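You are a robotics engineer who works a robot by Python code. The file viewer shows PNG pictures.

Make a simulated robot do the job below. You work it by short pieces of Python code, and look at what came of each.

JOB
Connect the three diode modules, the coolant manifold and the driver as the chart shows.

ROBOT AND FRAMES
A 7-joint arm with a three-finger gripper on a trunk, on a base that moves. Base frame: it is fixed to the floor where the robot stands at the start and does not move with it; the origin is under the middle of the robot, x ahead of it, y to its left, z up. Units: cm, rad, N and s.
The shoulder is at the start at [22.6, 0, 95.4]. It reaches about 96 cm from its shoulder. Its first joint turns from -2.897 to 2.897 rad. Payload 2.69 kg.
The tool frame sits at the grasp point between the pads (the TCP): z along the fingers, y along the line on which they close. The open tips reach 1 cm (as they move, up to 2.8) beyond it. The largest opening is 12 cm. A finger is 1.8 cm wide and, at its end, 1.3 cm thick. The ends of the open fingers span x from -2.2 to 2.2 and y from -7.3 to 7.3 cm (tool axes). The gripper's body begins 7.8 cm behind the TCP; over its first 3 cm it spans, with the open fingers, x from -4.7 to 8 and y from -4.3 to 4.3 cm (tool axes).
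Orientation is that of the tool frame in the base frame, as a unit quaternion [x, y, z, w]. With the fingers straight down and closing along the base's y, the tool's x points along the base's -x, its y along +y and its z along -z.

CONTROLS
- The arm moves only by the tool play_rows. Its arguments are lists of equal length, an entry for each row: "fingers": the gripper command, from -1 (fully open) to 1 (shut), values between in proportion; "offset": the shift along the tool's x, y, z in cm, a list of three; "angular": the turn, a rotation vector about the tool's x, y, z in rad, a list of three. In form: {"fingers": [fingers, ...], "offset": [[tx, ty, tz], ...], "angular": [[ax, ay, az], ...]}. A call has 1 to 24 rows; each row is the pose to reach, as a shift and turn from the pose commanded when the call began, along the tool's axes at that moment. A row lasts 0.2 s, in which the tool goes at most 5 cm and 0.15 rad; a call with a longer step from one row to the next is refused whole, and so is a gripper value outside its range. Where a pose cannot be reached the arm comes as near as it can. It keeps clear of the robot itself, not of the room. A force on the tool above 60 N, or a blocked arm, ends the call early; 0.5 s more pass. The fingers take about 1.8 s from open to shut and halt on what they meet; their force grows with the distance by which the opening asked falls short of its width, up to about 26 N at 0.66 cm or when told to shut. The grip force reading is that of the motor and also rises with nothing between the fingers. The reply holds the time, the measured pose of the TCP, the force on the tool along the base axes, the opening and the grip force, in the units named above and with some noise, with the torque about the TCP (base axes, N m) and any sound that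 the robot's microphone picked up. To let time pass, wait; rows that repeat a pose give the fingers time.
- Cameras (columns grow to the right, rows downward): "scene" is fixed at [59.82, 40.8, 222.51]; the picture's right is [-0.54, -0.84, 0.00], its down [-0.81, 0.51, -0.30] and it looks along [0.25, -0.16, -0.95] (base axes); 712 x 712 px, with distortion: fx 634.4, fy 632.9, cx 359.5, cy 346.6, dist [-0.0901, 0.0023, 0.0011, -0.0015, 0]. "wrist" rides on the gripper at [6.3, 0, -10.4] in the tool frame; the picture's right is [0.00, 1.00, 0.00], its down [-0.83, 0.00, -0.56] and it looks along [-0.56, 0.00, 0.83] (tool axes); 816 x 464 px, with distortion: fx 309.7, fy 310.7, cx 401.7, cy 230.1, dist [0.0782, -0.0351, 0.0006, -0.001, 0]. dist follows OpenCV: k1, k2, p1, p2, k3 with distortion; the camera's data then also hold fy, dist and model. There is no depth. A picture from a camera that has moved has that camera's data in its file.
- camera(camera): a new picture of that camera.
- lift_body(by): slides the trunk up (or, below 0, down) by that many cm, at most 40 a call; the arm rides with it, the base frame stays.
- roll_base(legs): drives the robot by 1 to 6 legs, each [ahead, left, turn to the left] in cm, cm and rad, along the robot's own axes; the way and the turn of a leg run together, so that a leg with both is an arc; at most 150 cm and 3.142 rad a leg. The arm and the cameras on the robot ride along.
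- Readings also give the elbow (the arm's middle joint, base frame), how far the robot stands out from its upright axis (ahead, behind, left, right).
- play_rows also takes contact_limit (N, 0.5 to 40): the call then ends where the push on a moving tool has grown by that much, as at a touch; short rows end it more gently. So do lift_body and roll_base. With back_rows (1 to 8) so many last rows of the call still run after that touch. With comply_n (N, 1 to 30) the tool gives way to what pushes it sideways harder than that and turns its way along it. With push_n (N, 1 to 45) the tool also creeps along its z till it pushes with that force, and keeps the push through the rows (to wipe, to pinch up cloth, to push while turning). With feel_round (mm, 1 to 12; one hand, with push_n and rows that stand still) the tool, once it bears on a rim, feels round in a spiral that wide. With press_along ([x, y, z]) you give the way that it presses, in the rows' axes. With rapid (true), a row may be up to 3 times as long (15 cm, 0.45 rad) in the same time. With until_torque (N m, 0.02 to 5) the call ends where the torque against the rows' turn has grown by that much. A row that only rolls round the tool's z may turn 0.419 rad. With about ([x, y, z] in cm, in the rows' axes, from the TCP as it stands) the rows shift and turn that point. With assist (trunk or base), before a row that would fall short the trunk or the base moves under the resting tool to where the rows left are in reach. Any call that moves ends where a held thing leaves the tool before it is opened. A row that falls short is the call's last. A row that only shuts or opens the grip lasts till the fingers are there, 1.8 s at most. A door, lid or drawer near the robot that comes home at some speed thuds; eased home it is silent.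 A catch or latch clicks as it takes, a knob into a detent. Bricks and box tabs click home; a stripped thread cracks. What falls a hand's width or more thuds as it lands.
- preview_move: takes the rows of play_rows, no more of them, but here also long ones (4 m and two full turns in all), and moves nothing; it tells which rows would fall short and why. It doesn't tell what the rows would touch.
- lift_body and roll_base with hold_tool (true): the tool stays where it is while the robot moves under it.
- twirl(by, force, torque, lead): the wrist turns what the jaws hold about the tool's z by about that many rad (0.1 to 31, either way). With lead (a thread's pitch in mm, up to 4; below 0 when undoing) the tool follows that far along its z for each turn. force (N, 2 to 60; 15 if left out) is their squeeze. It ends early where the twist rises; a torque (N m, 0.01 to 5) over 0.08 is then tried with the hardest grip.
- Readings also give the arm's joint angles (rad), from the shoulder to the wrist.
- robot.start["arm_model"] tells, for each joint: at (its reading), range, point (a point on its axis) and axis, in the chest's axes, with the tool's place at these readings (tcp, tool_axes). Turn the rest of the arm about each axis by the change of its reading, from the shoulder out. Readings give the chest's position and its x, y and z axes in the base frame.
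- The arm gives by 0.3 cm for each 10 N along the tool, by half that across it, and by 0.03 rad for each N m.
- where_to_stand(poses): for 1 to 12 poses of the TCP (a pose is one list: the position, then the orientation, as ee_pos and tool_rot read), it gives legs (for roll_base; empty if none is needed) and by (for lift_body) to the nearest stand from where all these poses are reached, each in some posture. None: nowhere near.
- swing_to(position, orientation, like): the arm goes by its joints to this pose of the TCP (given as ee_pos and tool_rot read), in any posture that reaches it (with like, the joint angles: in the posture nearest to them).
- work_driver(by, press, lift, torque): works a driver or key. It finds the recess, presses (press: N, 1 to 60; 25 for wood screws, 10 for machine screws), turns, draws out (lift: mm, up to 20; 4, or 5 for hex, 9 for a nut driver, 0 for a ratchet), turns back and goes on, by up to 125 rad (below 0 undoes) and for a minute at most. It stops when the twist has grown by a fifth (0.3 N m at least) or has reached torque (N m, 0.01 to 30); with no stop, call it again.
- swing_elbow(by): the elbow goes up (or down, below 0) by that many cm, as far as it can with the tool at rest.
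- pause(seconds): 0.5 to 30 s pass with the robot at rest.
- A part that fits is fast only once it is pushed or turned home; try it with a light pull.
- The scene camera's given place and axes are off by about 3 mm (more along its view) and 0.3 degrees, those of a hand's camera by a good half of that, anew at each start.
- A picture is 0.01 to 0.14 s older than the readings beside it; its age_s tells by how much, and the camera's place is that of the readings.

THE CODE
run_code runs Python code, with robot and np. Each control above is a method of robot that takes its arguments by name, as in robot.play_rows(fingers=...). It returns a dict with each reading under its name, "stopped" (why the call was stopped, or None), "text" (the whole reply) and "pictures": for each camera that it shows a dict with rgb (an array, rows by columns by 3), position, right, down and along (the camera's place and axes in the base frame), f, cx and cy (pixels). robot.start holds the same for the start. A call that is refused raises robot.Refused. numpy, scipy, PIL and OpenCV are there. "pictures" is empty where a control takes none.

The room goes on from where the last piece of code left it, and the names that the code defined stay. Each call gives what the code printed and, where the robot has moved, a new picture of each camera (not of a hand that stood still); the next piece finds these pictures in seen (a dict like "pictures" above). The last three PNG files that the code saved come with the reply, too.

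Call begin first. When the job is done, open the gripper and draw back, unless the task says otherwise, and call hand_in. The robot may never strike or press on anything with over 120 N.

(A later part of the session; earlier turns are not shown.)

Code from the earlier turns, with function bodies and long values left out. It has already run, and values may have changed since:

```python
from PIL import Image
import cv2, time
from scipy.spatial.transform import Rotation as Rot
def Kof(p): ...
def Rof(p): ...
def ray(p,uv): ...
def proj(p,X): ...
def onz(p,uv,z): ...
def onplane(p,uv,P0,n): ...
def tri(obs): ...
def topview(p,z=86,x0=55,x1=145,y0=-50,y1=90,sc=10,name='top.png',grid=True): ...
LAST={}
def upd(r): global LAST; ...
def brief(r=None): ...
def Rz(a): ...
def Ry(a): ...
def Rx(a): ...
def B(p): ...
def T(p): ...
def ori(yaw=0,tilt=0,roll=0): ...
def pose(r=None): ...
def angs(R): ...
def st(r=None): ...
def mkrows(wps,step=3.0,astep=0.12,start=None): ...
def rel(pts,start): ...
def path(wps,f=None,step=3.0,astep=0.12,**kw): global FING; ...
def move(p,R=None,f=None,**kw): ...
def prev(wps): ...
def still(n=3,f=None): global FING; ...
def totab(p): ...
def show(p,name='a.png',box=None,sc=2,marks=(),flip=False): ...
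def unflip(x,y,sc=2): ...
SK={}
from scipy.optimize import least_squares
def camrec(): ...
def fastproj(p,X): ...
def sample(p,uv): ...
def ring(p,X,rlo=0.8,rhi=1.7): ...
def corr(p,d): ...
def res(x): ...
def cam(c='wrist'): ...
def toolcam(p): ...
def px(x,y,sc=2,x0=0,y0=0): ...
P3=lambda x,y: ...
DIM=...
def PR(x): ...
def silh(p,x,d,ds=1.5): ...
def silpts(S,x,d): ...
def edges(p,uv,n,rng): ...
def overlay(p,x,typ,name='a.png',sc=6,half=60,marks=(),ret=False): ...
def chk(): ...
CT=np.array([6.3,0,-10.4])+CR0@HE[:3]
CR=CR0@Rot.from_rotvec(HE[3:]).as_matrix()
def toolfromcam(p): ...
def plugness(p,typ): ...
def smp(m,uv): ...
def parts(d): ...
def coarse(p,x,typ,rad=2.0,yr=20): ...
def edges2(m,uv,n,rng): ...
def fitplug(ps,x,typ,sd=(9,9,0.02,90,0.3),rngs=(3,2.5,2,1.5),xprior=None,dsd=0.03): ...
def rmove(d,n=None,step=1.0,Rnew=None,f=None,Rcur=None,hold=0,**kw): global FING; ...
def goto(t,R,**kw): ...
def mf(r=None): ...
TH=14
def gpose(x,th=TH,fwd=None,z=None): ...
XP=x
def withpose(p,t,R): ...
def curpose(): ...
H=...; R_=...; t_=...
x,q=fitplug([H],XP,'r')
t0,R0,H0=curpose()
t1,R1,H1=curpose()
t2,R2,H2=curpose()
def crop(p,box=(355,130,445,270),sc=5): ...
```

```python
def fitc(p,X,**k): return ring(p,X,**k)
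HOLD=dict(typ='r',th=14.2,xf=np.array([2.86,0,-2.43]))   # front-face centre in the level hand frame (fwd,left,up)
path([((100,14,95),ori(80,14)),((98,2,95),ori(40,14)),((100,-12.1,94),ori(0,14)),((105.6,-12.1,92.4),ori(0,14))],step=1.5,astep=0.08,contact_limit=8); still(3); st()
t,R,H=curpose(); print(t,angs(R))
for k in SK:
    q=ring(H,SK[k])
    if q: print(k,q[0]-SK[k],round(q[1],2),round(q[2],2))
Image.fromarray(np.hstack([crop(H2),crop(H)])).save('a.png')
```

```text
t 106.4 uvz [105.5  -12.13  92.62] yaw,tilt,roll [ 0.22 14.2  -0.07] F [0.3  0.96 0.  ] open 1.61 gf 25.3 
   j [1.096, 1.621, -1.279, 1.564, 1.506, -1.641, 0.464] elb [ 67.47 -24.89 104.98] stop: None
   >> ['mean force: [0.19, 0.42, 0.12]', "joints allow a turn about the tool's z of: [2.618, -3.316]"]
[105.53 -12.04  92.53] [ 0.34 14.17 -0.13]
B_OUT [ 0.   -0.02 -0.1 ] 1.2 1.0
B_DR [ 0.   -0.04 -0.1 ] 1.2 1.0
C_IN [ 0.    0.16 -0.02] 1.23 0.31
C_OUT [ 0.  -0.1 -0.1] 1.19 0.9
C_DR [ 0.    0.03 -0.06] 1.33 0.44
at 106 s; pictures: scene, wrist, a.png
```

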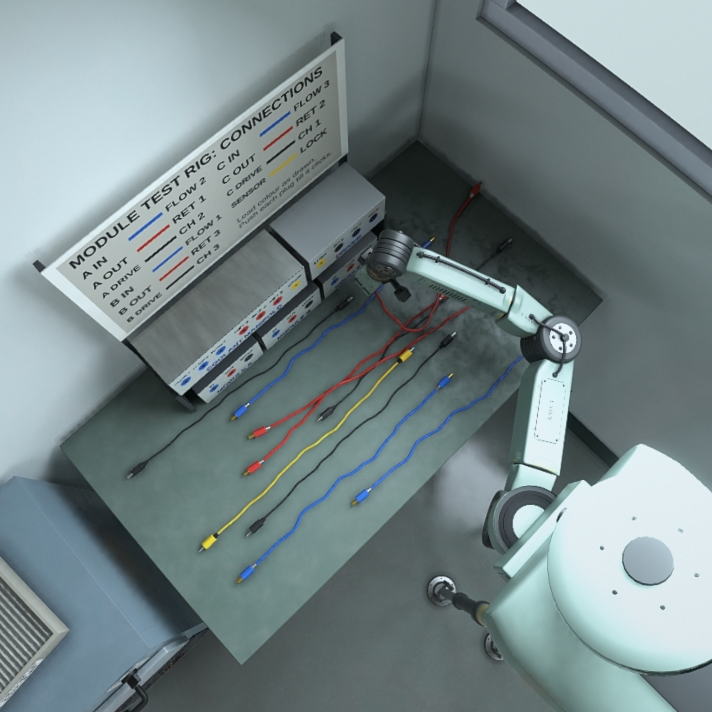

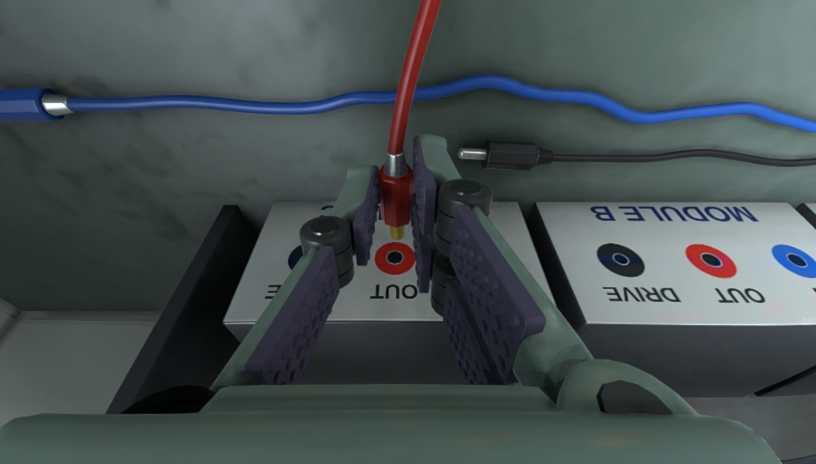

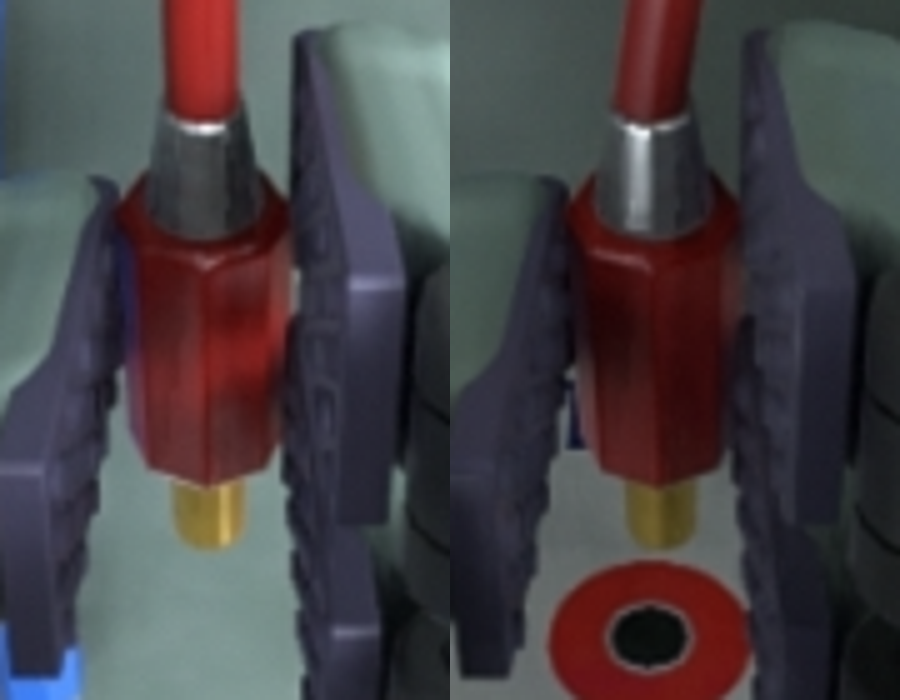

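```python
for k in 'br': DIM[k]['w']=1.55; DIM[k]['r']=0.4
def pnp(t,R,p,minin=0.85,verbose=True):
    ob=[]
    for k in SK:
        q=ring(p,SK[k])
        if q and q[2]>=minin and abs(q[1]-1.195)<0.05 and np.linalg.norm(q[0]-SK[k])<0.6: ob.append((k,fastproj(p,q[0])))
    def rs(y):
        pp=withpose(p,t+y[:3],Rot.from_rotvec(y[3:]).as_matrix()@R)
        return np.concatenate([(fastproj(pp,SK[k])-uv)/0.15 for k,uv in ob]+[y[:3]/0.07,y[3:]/0.002])
    f=least_squares(rs,np.zeros(6),x_scale=[.1]*3+[.002]*3,loss='soft_l1'); y=f.x
    t2=t+y[:3]; R2=Rot.from_rotvec(y[3:]).as_matrix()@R
    if verbose: print('pnp',[k for k,_ in ob],y[:3],np.degrees(y[3:]),'res',np.abs(f.fun[:-6]).max()*0.15 if ob else None)
    return t2,R2,withpose(p,t2,R2)
def held(t,R,h=None):
    h=h or HOLD; L=R@ori(0,h['th']).T   # level hand frame
    M=L@Rz(np.radians(h.get('yaw',0)))@Ry(-np.radians(h.get('pitch',0)))
    a=M[:,0]; return np.r_[t+L@h['xf'],np.degrees(np.arctan2(a[1],a[0])),np.degrees(np.arcsin(a[2])),0]
def tipof(x,typ): return x[:3]+PR(x)@[DIM[typ]['l'],0,0]
def ovh(p,x,typ,box=(355,130,445,280),sc=6,sock=None):
    d=DIM[typ]; o=crop(p,box,sc); cv=lambda m:(int(round((m[0]+.5-box[0])*sc-.5)),int(round((m[1]+.5-box[1])*sc-.5)))
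    S=silh(p,x,d,2.5)
    for m in fastproj(p,silpts(S,x,d)): cv2.circle(o,cv(m),1,(0,255,0),-1)
    for xx in (-d['L'],-d['L']-1.0): cv2.drawMarker(o,cv(fastproj(p,x[:3]+PR(x)@[xx,0,0.5 if xx==-d['L'] else 0.38])),(0,255,0),cv2.MARKER_CROSS,9,1)
    if sock:
        for a in np.arange(0,6.28,0.26): cv2.circle(o,cv(fastproj(p,SK[sock]+1.2*np.array([0,np.cos(a),np.sin(a)]))),1,(255,255,0),-1)
        cv2.drawMarker(o,cv(fastproj(p,SK[sock])),(255,255,0),cv2.MARKER_CROSS,9,1)
    return o
t,R,H=pnp(t,R,H); x=held(t,R); print(x,'tip-sock',tipof(x,'r')-SK['C_OUT'])
Image.fromarray(np.hstack([ovh(H2,held(t2,R2),'r'),ovh(H,x,'r',sock='C_OUT')])).save('a.png')
```

```text
pnp ['B_OUT', 'B_DR', 'C_OUT'] [0.06 0.09 0.05] [ 0.02 -0.02  0.01] res 0.026576891760498714
[108.45 -11.94  90.15   0.35  -0.01   0.  ] tip-sock [-2.14  0.18  0.21]
at 106 s; pictures: a.png
```

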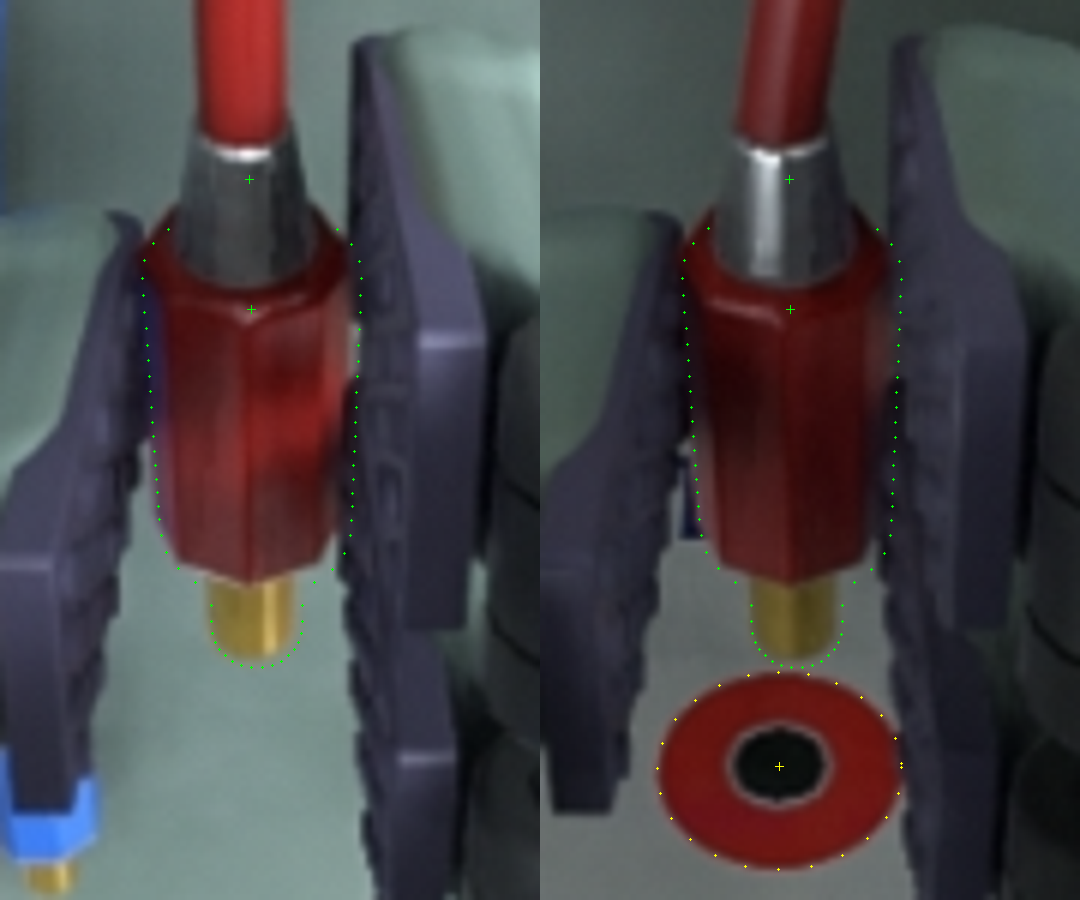

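```python
HOLD['xf']=np.array([2.72,-0.03,-2.43])
def meas(sock,verbose=False):
    t,R,p=curpose(); t,R,p=pnp(t,R,p,verbose=verbose); x=held(t,R); e=tipof(x,HOLD['typ'])-SK[sock]
    return t,R,p,x,e
def align(sock,gap=0.5,tol=0.035,n=4,ang=True):
    for i in range(n):
        t,R,p,x,e=meas(sock); print('  err',e,'yaw,pitch',x[3:5])
        if abs(e[1])<tol and abs(e[2])<tol and abs(e[0]+gap)<0.15 and (not ang or (abs(x[3]-0.17)<0.6 and abs(x[4])<0.6)): break
        Rn=R
        if ang and (abs(x[3]-0.17)>0.5 or abs(x[4])>0.5): Rn=Rz(np.radians(0.17))@PR(x).T@R
        e2=tipof(held(t,Rn),HOLD['typ'])-SK[sock]
        rmove(-e2-[gap,0,0],Rnew=Rn,Rcur=R,step=0.5,hold=2)
    return t,R,p,x,e
def sounds(r=None):
    r=r or LAST
    return [l for l in r['text'].split('\n') if l.split(':')[0] not in ('clock','ee_pos','tool_rot','contact_force','wrist_torque','opening','gripper_force','joint angles','elbow','trunk travel left (down, up)','robot x, y, heading','stands out','chest position','chest axes','mean force',"joints allow a turn about the tool's z of")]
t,R,H,x,e=align('C_OUT'); A0=ovh(H,x,'r',sock='C_OUT')
for i in range(9):
    rmove([0.15,0,0],hold=4); t,R,H,x,e=meas('C_OUT'); print(e,mf(),T(LAST['wrist_torque']),sounds())
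    if np.linalg.norm(mf())>6: break
Image.fromarray(np.hstack([A0,ovh(H,x,'r',sock='C_OUT')])).save('a.png')
```

```text
err [-2.28  0.15  0.21] yaw,pitch [ 0.35 -0.01]
  err [-0.58 -0.06  0.02] yaw,pitch [ 0.36 -0.01]
  err [-0.5   0.01 -0.03] yaw,pitch [ 0.31 -0.08]
[-0.35  0.01 -0.03] [ 0.23  0.52 -0.29] [ 0.03 -0.01 -0.02] []
[-0.12  0.03 -0.06] [ 0.38  0.22 -0.14] [ 0.03  0.03 -0.01] []
[-0.05 -0.03 -0.05] [-0.34  0.84  0.63] [ 0.03  0.   -0.02] []
[ 0.01 -0.03 -0.  ] [-4.59 -0.21  2.14] [ 0.    0.01 -0.02] []
[ 0.19 -0.05  0.06] [-2.69 -0.18  2.38] [ 0.01  0.01 -0.03] []
[ 0.28 -0.04  0.05] [-4.69 -1.3   2.08] [-0.01  0.02 -0.06] []
[ 0.48 -0.05  0.07] [-3.66 -0.29  1.62] [ 0.02  0.03 -0.06] []
[ 0.65 -0.04  0.06] [-4.66  0.08  1.53] [0.01 0.02 0.01] []
[ 0.72 -0.03  0.01] [-6.99  0.5   2.73] [0.03 0.08 0.  ] []
at 118 s; pictures: scene, wrist, a.png
```

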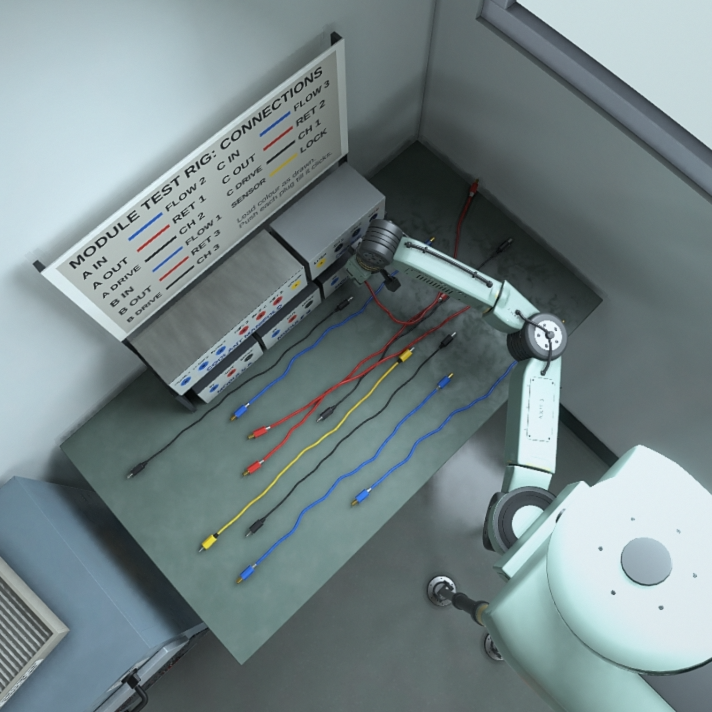

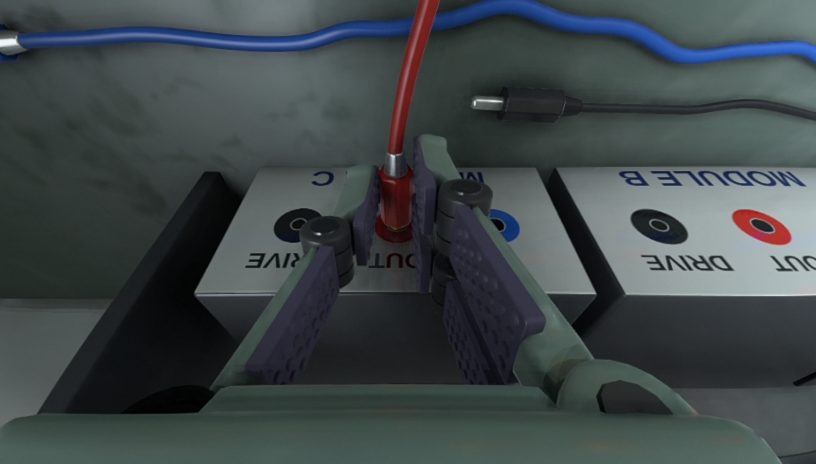

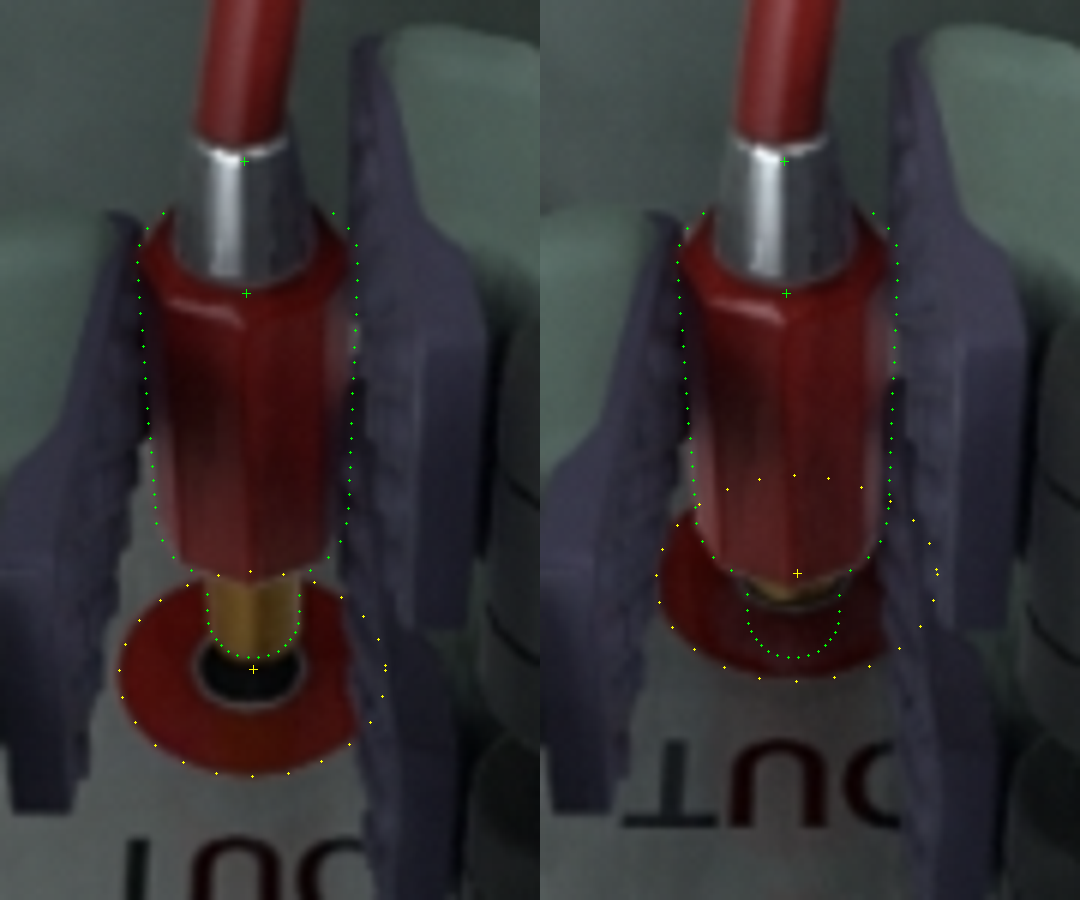

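```python
rmove([0,0,0.08],hold=4); print(mf())
for i in range(10):
    rmove([0.15,0,0],hold=4); t,R,H,x,e=meas('C_OUT'); print(e,mf(),T(LAST['wrist_torque']),sounds())
    if np.linalg.norm(mf())>20 or sounds(): break
Image.fromarray(np.hstack([A0,ovh(H,x,'r',sock='C_OUT')])).save('a.png')
```

```text
[-6.61 -0.44  1.51]
[ 0.71 -0.07  0.06] [-9.66 -0.12  1.87] [-0.03  0.18  0.01] []
[ 0.77 -0.07  0.07] [-11.33   0.23   1.39] [ 0.05  0.2  -0.04] []
[ 0.87 -0.05  0.04] [-14.78   0.78   1.66] [ 0.03  0.3  -0.02] []
[ 1.09 -0.01 -0.  ] [-14.35  -0.55   1.39] [0.03 0.29 0.  ] []
[ 1.08 -0.01  0.01] [-16.91   0.56   1.11] [0.02 0.37 0.07] []
[ 1.06 -0.04  0.03] [-21.4   0.8  -0.6] [0.02 0.5  0.16] []
at 126 s; pictures: scene, wrist, a.png
```

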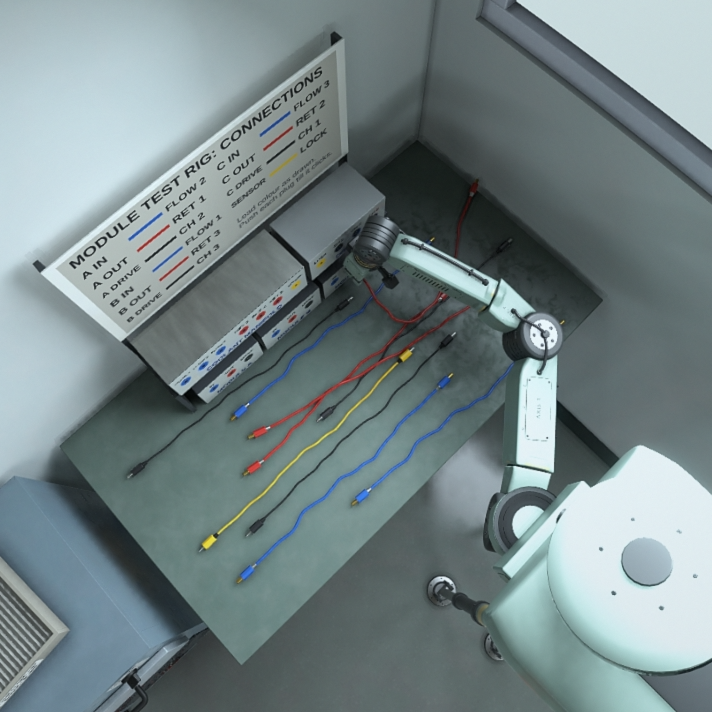

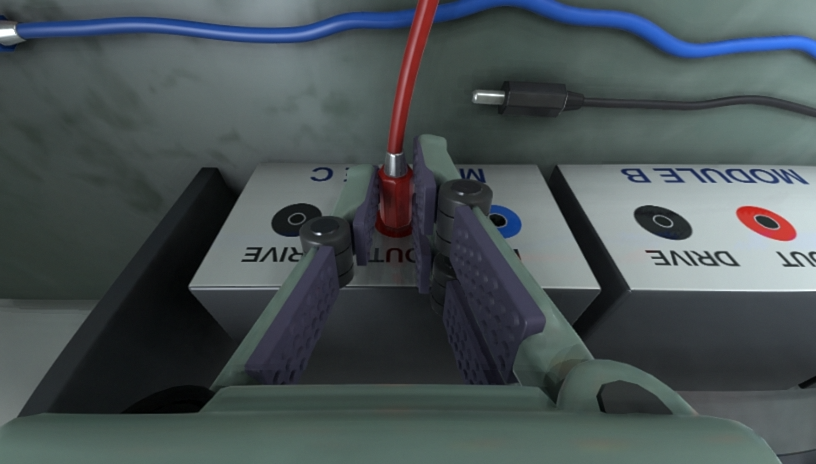

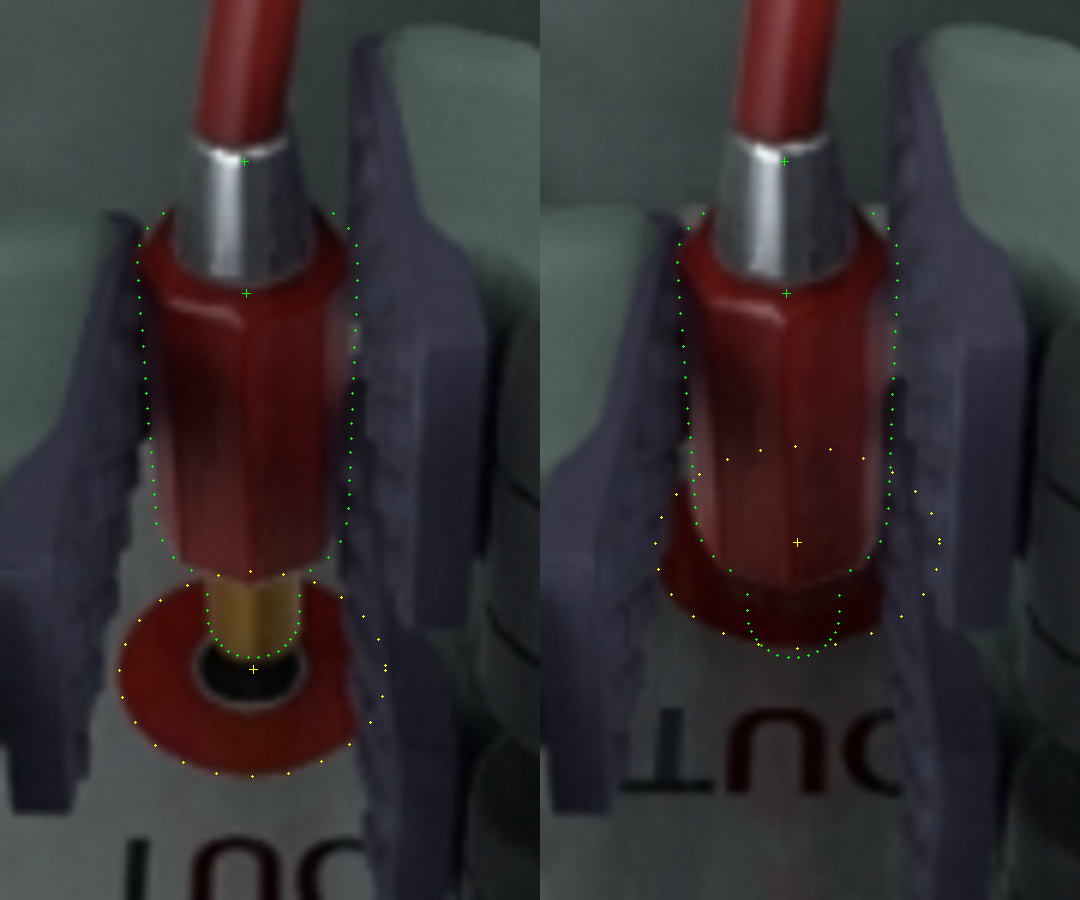

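```python
def relax(tol=1.2,k=(28,45,30),n=5):
    still(4)
    for i in range(n):
        F=mf()
        if np.abs(F).max()<tol: break
        rmove(F/np.array(k),step=0.2,hold=4)
    return mf()
print(relax()); t,R,H,x,e=meas('C_OUT'); print(e); A1=ovh(H,x,'r',sock='C_OUT')
still(4,f=0.64); print(LAST['opening'],mf(),sounds())
rmove([-0.45,0,0],step=0.2,hold=3); t,R,H,x,e=meas('C_OUT'); print(e,mf()); A2=ovh(H,x,'r',sock='C_OUT')
still(5,f=1); print(LAST['opening'],mf(),T(LAST['wrist_torque']),sounds()); t,R,H,x,e=meas('C_OUT'); print(e)
Image.fromarray(np.hstack([A1,A2,ovh(H,x,'r',sock='C_OUT')])).save('a.png')
```

```text
[ 0.3  -0.06  0.15]
[ 1.07 -0.03  0.05]
2.14 [-1.68 -1.08  0.33] []
[0.69 0.02 0.06] [ 0.12 -0.02 -0.01]
1.57 [-0.04 -0.11  0.03] [-0.02  0.04  0.03] []
[0.7  0.02 0.03]
at 135 s; pictures: scene, wrist, a.png
```

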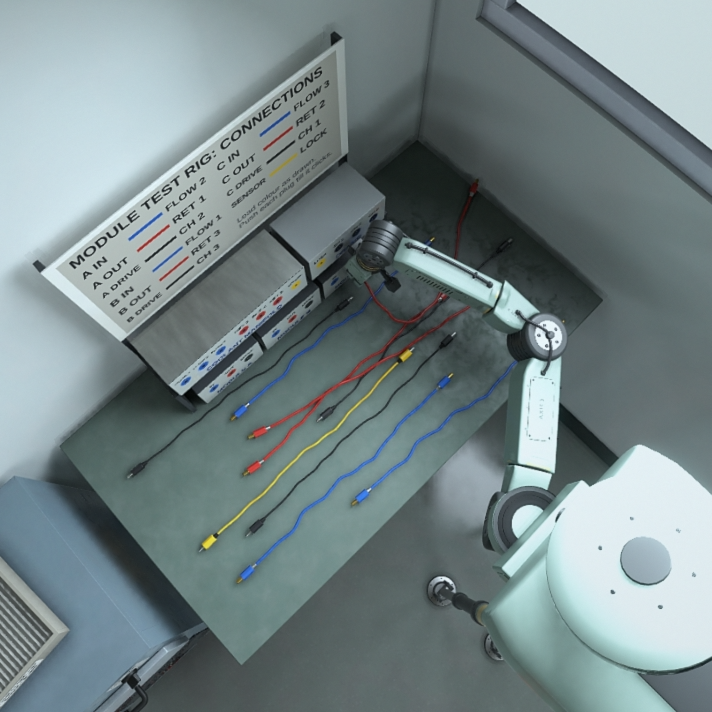

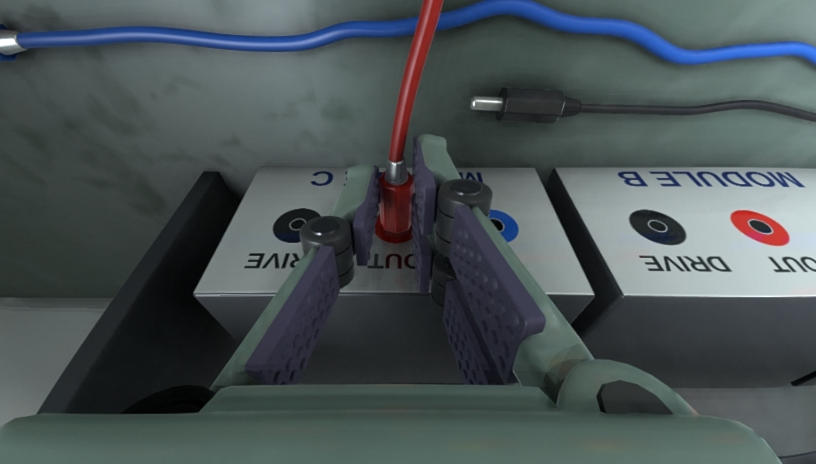

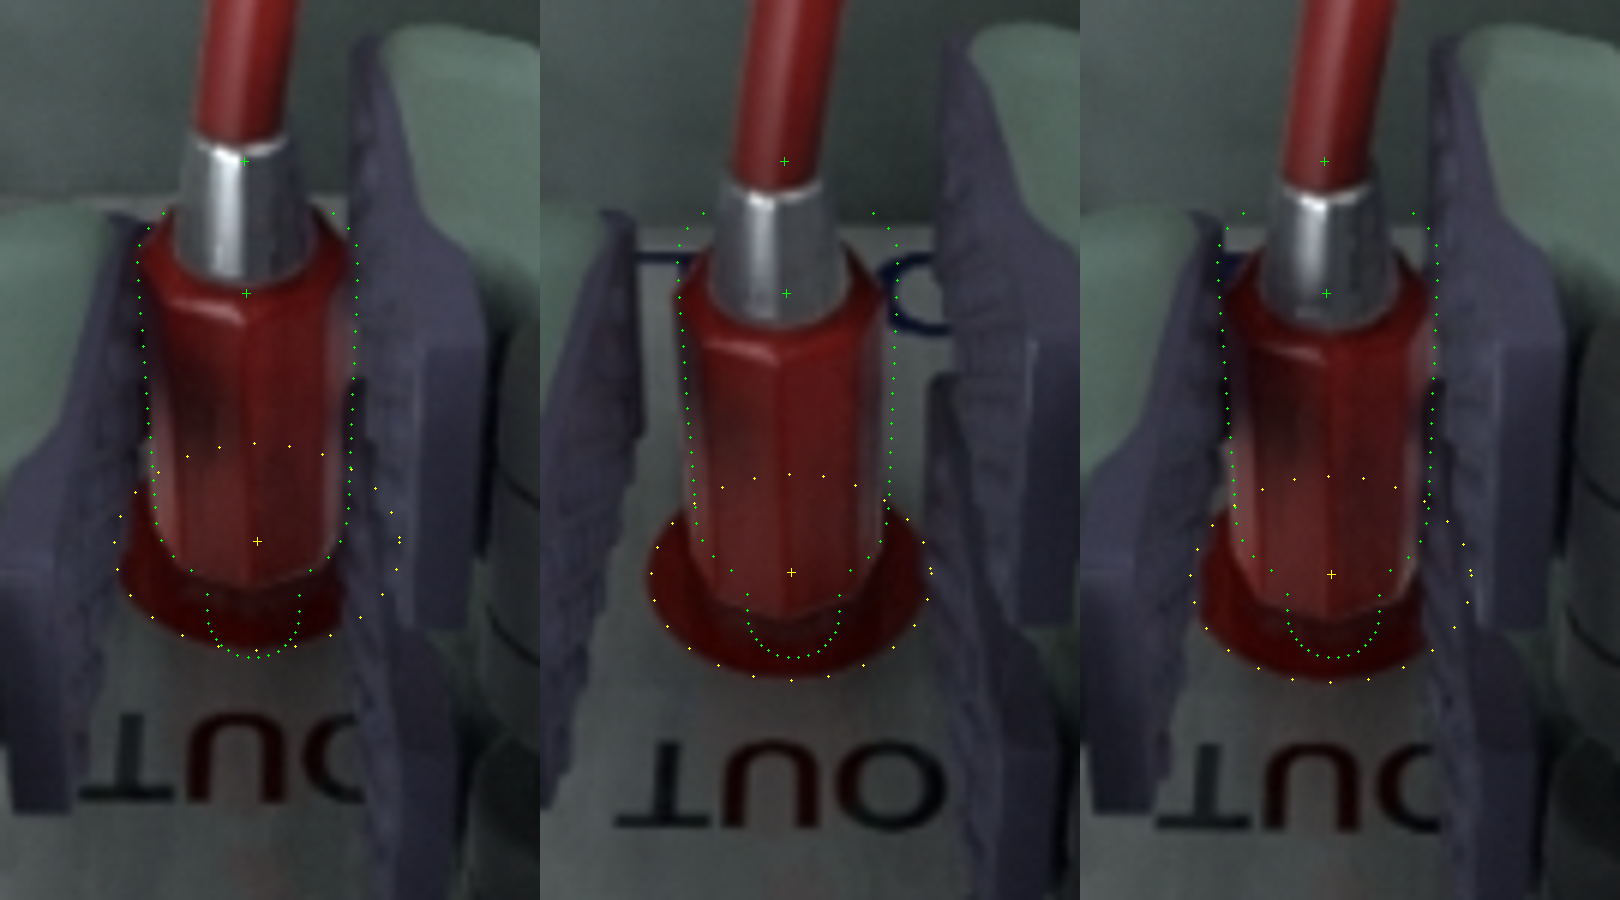

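```python
for i in range(10):
    rmove([0.12,0,0],hold=4); t,R,H,x,e=meas('C_OUT'); print(e,mf(),T(LAST['wrist_torque']),sounds())
    if np.linalg.norm(mf())>20 or sounds(): break
Image.fromarray(np.hstack([ovh(H,x,'r',sock='C_OUT')])).save('a.png')
```

```text
[0.67 0.01 0.04] [-3.78  0.25 -0.09] [0.  0.1 0. ] []
[0.69 0.01 0.04] [-5.92  1.65 -0.29] [0.03 0.14 0.06] []
[ 0.66 -0.    0.06] [-8.04  1.4  -0.06] [0.04 0.22 0.03] []
[0.76 0.07 0.06] [-11.06   1.53   0.03] [0.03 0.26 0.1 ] []
[0.84 0.07 0.06] [-11.98   1.8    0.81] [0.04 0.26 0.06] ['heard: snap']
at 140 s; pictures: scene, wrist, a.png
```

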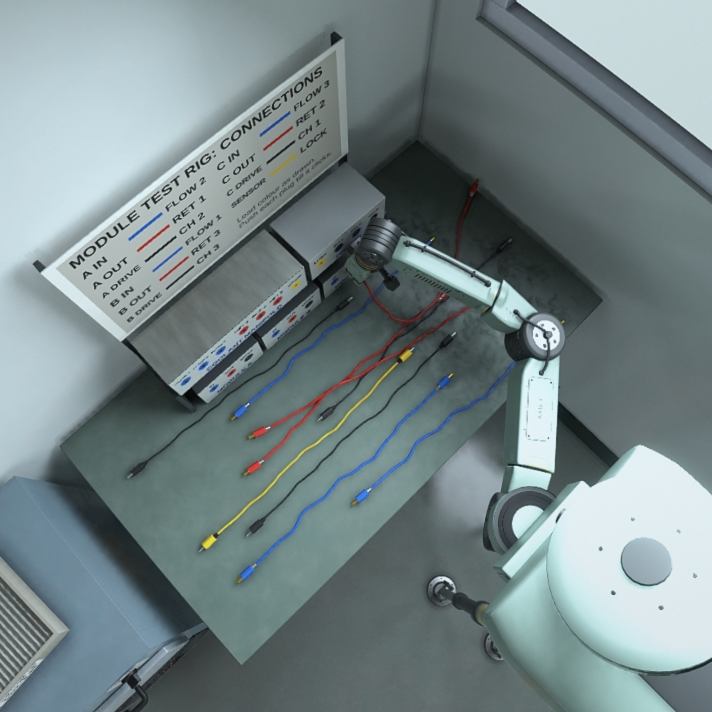

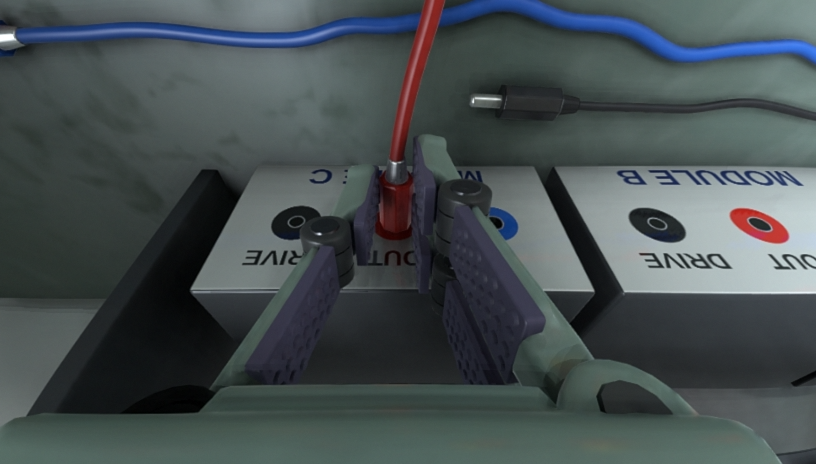

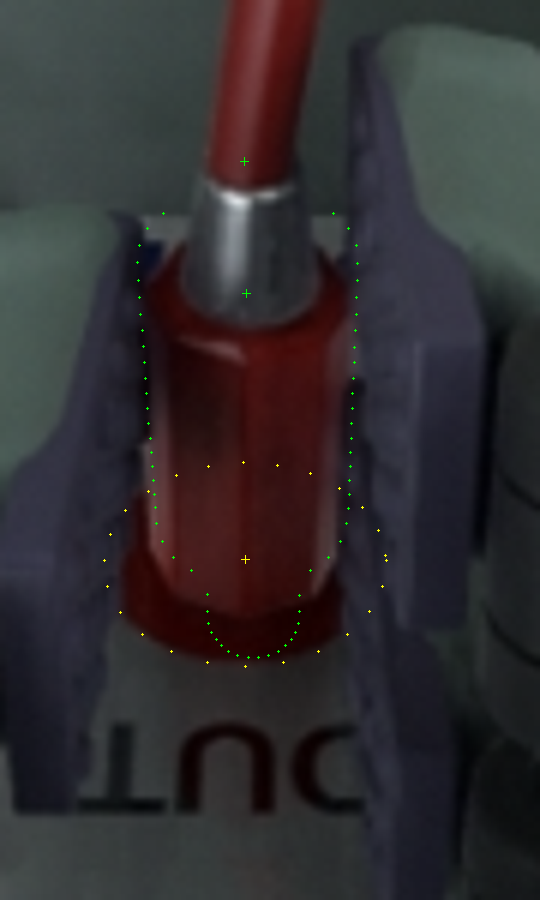

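```python
for i in range(3):
    rmove([0.1,0,0],hold=4); t,R,H,x,e=meas('C_OUT'); print(e,mf(),T(LAST['wrist_torque']),sounds())
    if np.linalg.norm(mf())>17: break
print('relax',relax()); print(meas('C_OUT')[4])
rmove([-0.2,0,0],hold=4); print('pull',mf(),meas('C_OUT')[4],sounds())
print('relax',relax())
still(4,f=0.55); A1=crop(cam(),(355,130,445,280),6)
rmove([-1.5,0,3],step=0.5); rmove([-4,0,3],step=1.0)
move((95,-15,106),ori(0,0),f=-0.5); still(2); st()
def sceneview(name='top.png',u0=62,u1=128,v0=-55,v1=65,sc=11):
    p=cam('scene'); topview(p,85.8,u0,u1,v0,v1,sc,name); return p
S=sceneview()
```

```text
[0.92 0.06 0.07] [-11.9    1.82   0.89] [0.06 0.23 0.04] []
[0.92 0.05 0.08] [-14.49   1.85   1.18] [0.04 0.34 0.11] []
[0.95 0.07 0.03] [-18.88   1.91   1.14] [0.03 0.41 0.11] []
relax [-0.52  0.23 -0.04]
[0.94 0.07 0.09]
pull [ 3.9  -0.43 -0.07] [0.93 0.07 0.11] []
relax [0.65 0.25 0.37]
t 156.9 uvz [ 94.98 -14.95 106.13] yaw,tilt,roll [ 0.25 -0.11  0.01] F [-0.33 -0.14 -0.7 ] open 8.96 gf 0.1 
   j [1.213, 1.939, -1.222, 1.466, 1.925, -1.934, 0.384] elb [ 62.89 -24.67 115.85] stop: None
   >> ['mean force: [0.04, 0.53, -0.18]', "joints allow a turn about the tool's z of: [1.222, -3.316]"]
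at 157 s; pictures: scene, wrist, top.png
```

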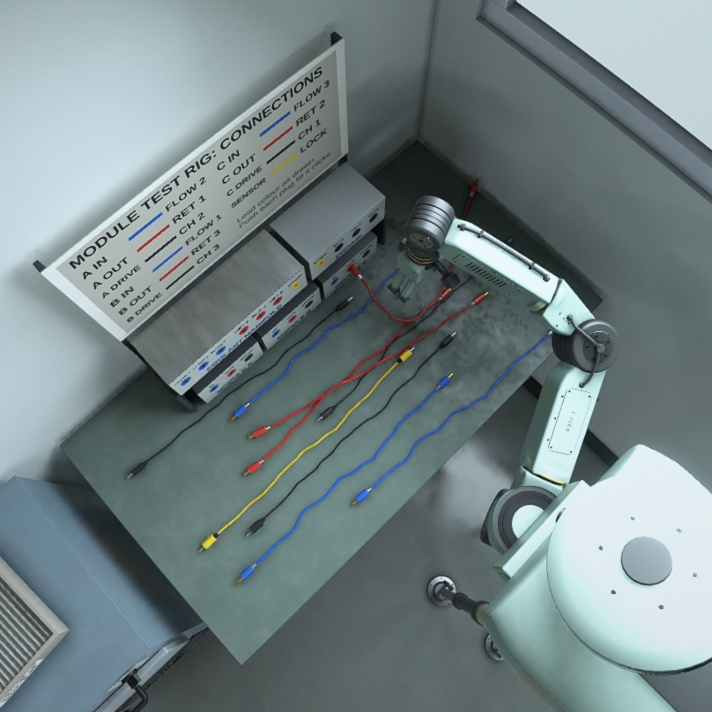

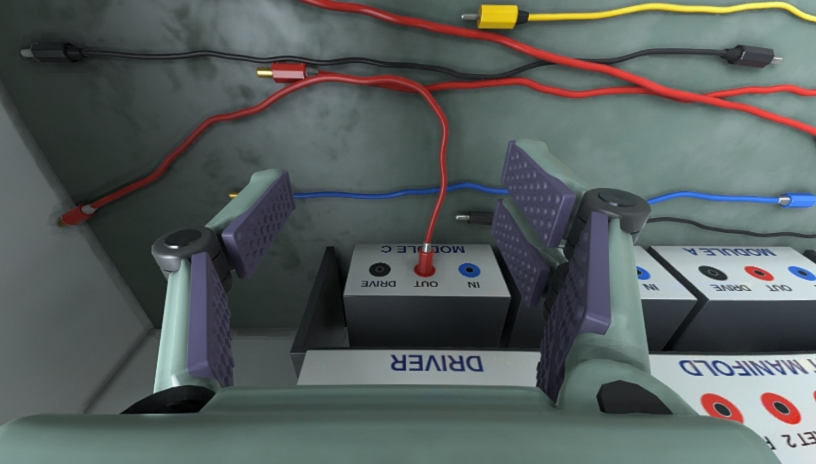

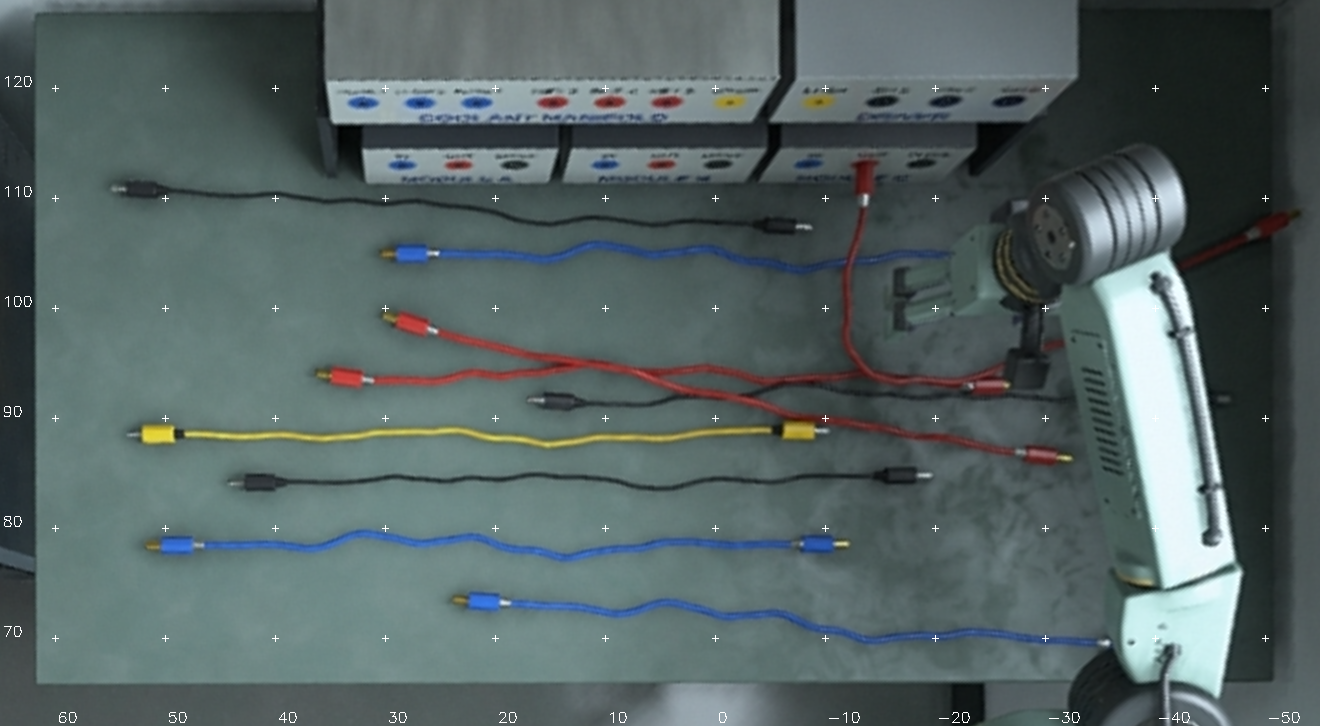

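```python
ZPs={'r':85.75,'b':85.75,'k':85.70,'y':85.80}
DONE={'C_OUT':'L3'}
def fo(op): return 1-op/6.0
def travel(p,yaw,th=TH,zs=None,f=None,**kw):
    t,R=pose(); zs=zs or max(100,p[2]); a=angs(R)
    wps=[]
    if t[2]<zs-0.5: wps.append(((t[0],t[1],zs),R))
    n=max(1,int(np.ceil(abs(yaw-a[0])/60)))
    for i in range(1,n+1):
        s_=i/n; wps.append(((t[0]+(p[0]-t[0])*s_,t[1]+(p[1]-t[1])*s_,zs),ori(a[0]+(yaw-a[0])*s_,a[1]+(th-a[1])*s_)))
    if abs(p[2]-zs)>0.1: wps.append((p,ori(yaw,th)))
    return path(wps,f=f,**kw)
def hover(c,yaw,typ,th=TH,zs=100,z=92.5,rad=2.0,yr=20):
    # c: body centre (u,v)
    global XP,TYP,THP,H
    TYP=typ; THP=th
    x=np.r_[c[0]+1.4*np.cos(np.radians(yaw)),c[1]+1.4*np.sin(np.radians(yaw)),ZPs[typ],yaw,0,0]
    t,R=gpose(x,th,fwd=1.5,z=z); travel(t,yaw,th,zs=zs,f=fo(5)); still(2)
    if LAST['stopped'] or np.linalg.norm(pose()[0]-t)>0.8: st(); print('NOT THERE'); return
    t,R,H=curpose(); x,c=coarse(H,x,typ,rad,yr); x,q=fitplug([H],x,typ); XP=x; print('hover',x,round(c,2),q,'elbow',T(LAST['elbow']))
    return overlay(H,x,typ,sc=4,ret=True)
def descend(fwd=None,op=2.4):
    global XP,H,ZT0,FWD
    th=THP; a=np.radians(th)
    FWD=fwd if fwd is not None else 2.3*np.cos(a)+2.9*np.sin(a)+0.12
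    ZT0=88.27-(2.1*np.sin(np.radians(14))+2.8*np.cos(np.radians(14)))+2.1*abs(np.sin(a))+2.8*np.cos(a)
    t,R=gpose(XP,th,fwd=FWD,z=ZT0+1.9); goto(t,R,f=fo(3.8),hold=2,step=0.8)
    t_,R_,H=curpose(); x,q=fitplug([H],XP,TYP); XP=x; print('low',x,q)
    t,R=gpose(XP,th,fwd=FWD,z=ZT0+1.9); rmove(t-t_,Rnew=R,Rcur=R_,f=fo(op),hold=3)
    rmove([0,0,-1.55],step=0.2,contact_limit=4)
    if LAST['stopped']: print('early stop',pose()[0])
    for i in range(8):
        rmove([0,0,-0.1],hold=4); F=mf()
        if F[2]>1.3: break
    z=curpose()[0][2]; print('touch z',round(z,2),'expected',round(ZT0,2),F,T(LAST['wrist_torque']))
    rmove([0,0,min(F[2]/22,0.3)+0.02],hold=2)
    return z-ZT0
def grasp(lift=3,dz=0):
    global HOLD,HREF
    still(5,f=1.0); t,R,H1=curpose(); op=LAST['opening']
    HOLD=dict(typ=TYP,th=angs(R)[1]*0.5+THP*0.5,xf=np.array([FWD,-0.03,ZPs[TYP]-ZT0-dz]))
    rmove([0,0,lift],step=0.5,hold=3); t,R,HREF=curpose(); print('grasp',op,LAST['opening'],LAST['gripper_force'],mf(),sounds())
    return np.hstack([ovh(H1,held(*toolfromcam(H1)),TYP,sc=4),ovh(HREF,held(t,R),TYP,sc=4)])
def save(*ims,name='a.png'):
    ims=[i for i in ims if i is not None]; h=max(i.shape[0] for i in ims)
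    Image.fromarray(np.hstack([np.pad(i,((0,h-i.shape[0]),(0,0),(0,0))) for i in ims])).save(name)
a=hover((98.6,27.8),72,'r',zs=102)
save(a)
```

```text
hover [99.1  29.48 85.75 72.09  0.01  0.  ] 0.6 [0.96 1.52 2.75] elbow [ 80.89  -9.37 107.14]
at 162 s; pictures: scene, wrist, a.png
```

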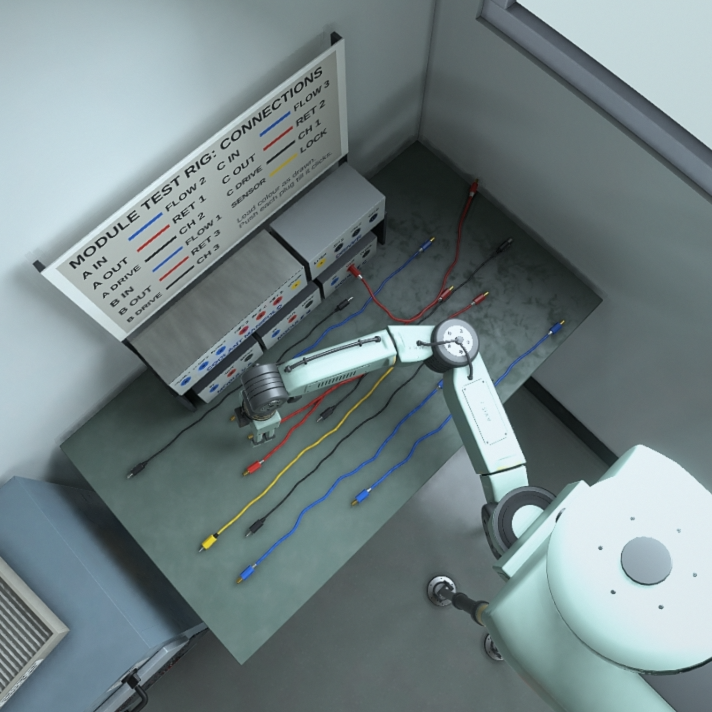

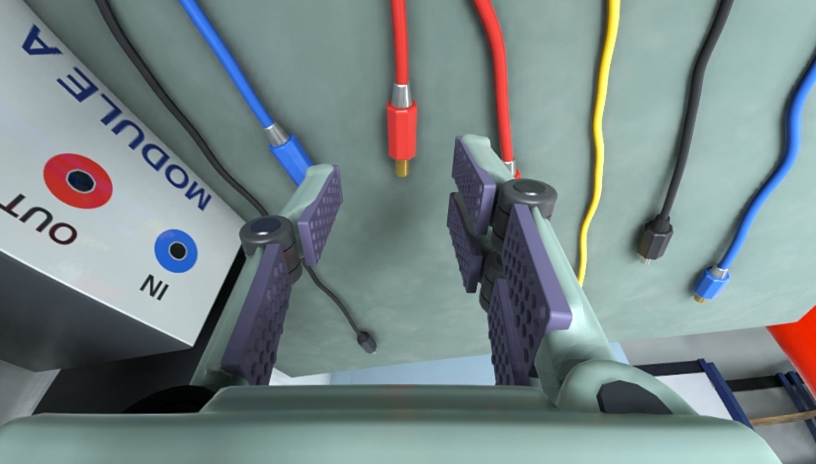

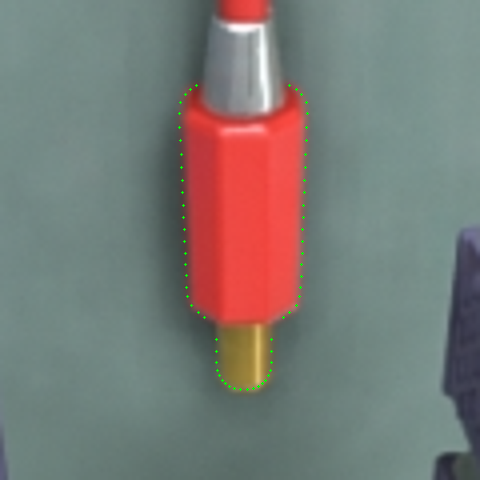

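```python
dz=descend(fwd=3.1)
if abs(dz)<0.2: save(grasp())
```

```text
low [99.14 29.39 85.75 72.35  0.01  0.  ] [0.92 1.55 2.75]
touch z 88.28 expected 88.27 [-0.08  0.41  1.52] [0.01 0.01 0.03]
grasp 1.48 1.48 26.5 [ 0.04  0.01 -0.35] []
at 175 s; pictures: scene, wrist, a.png
```

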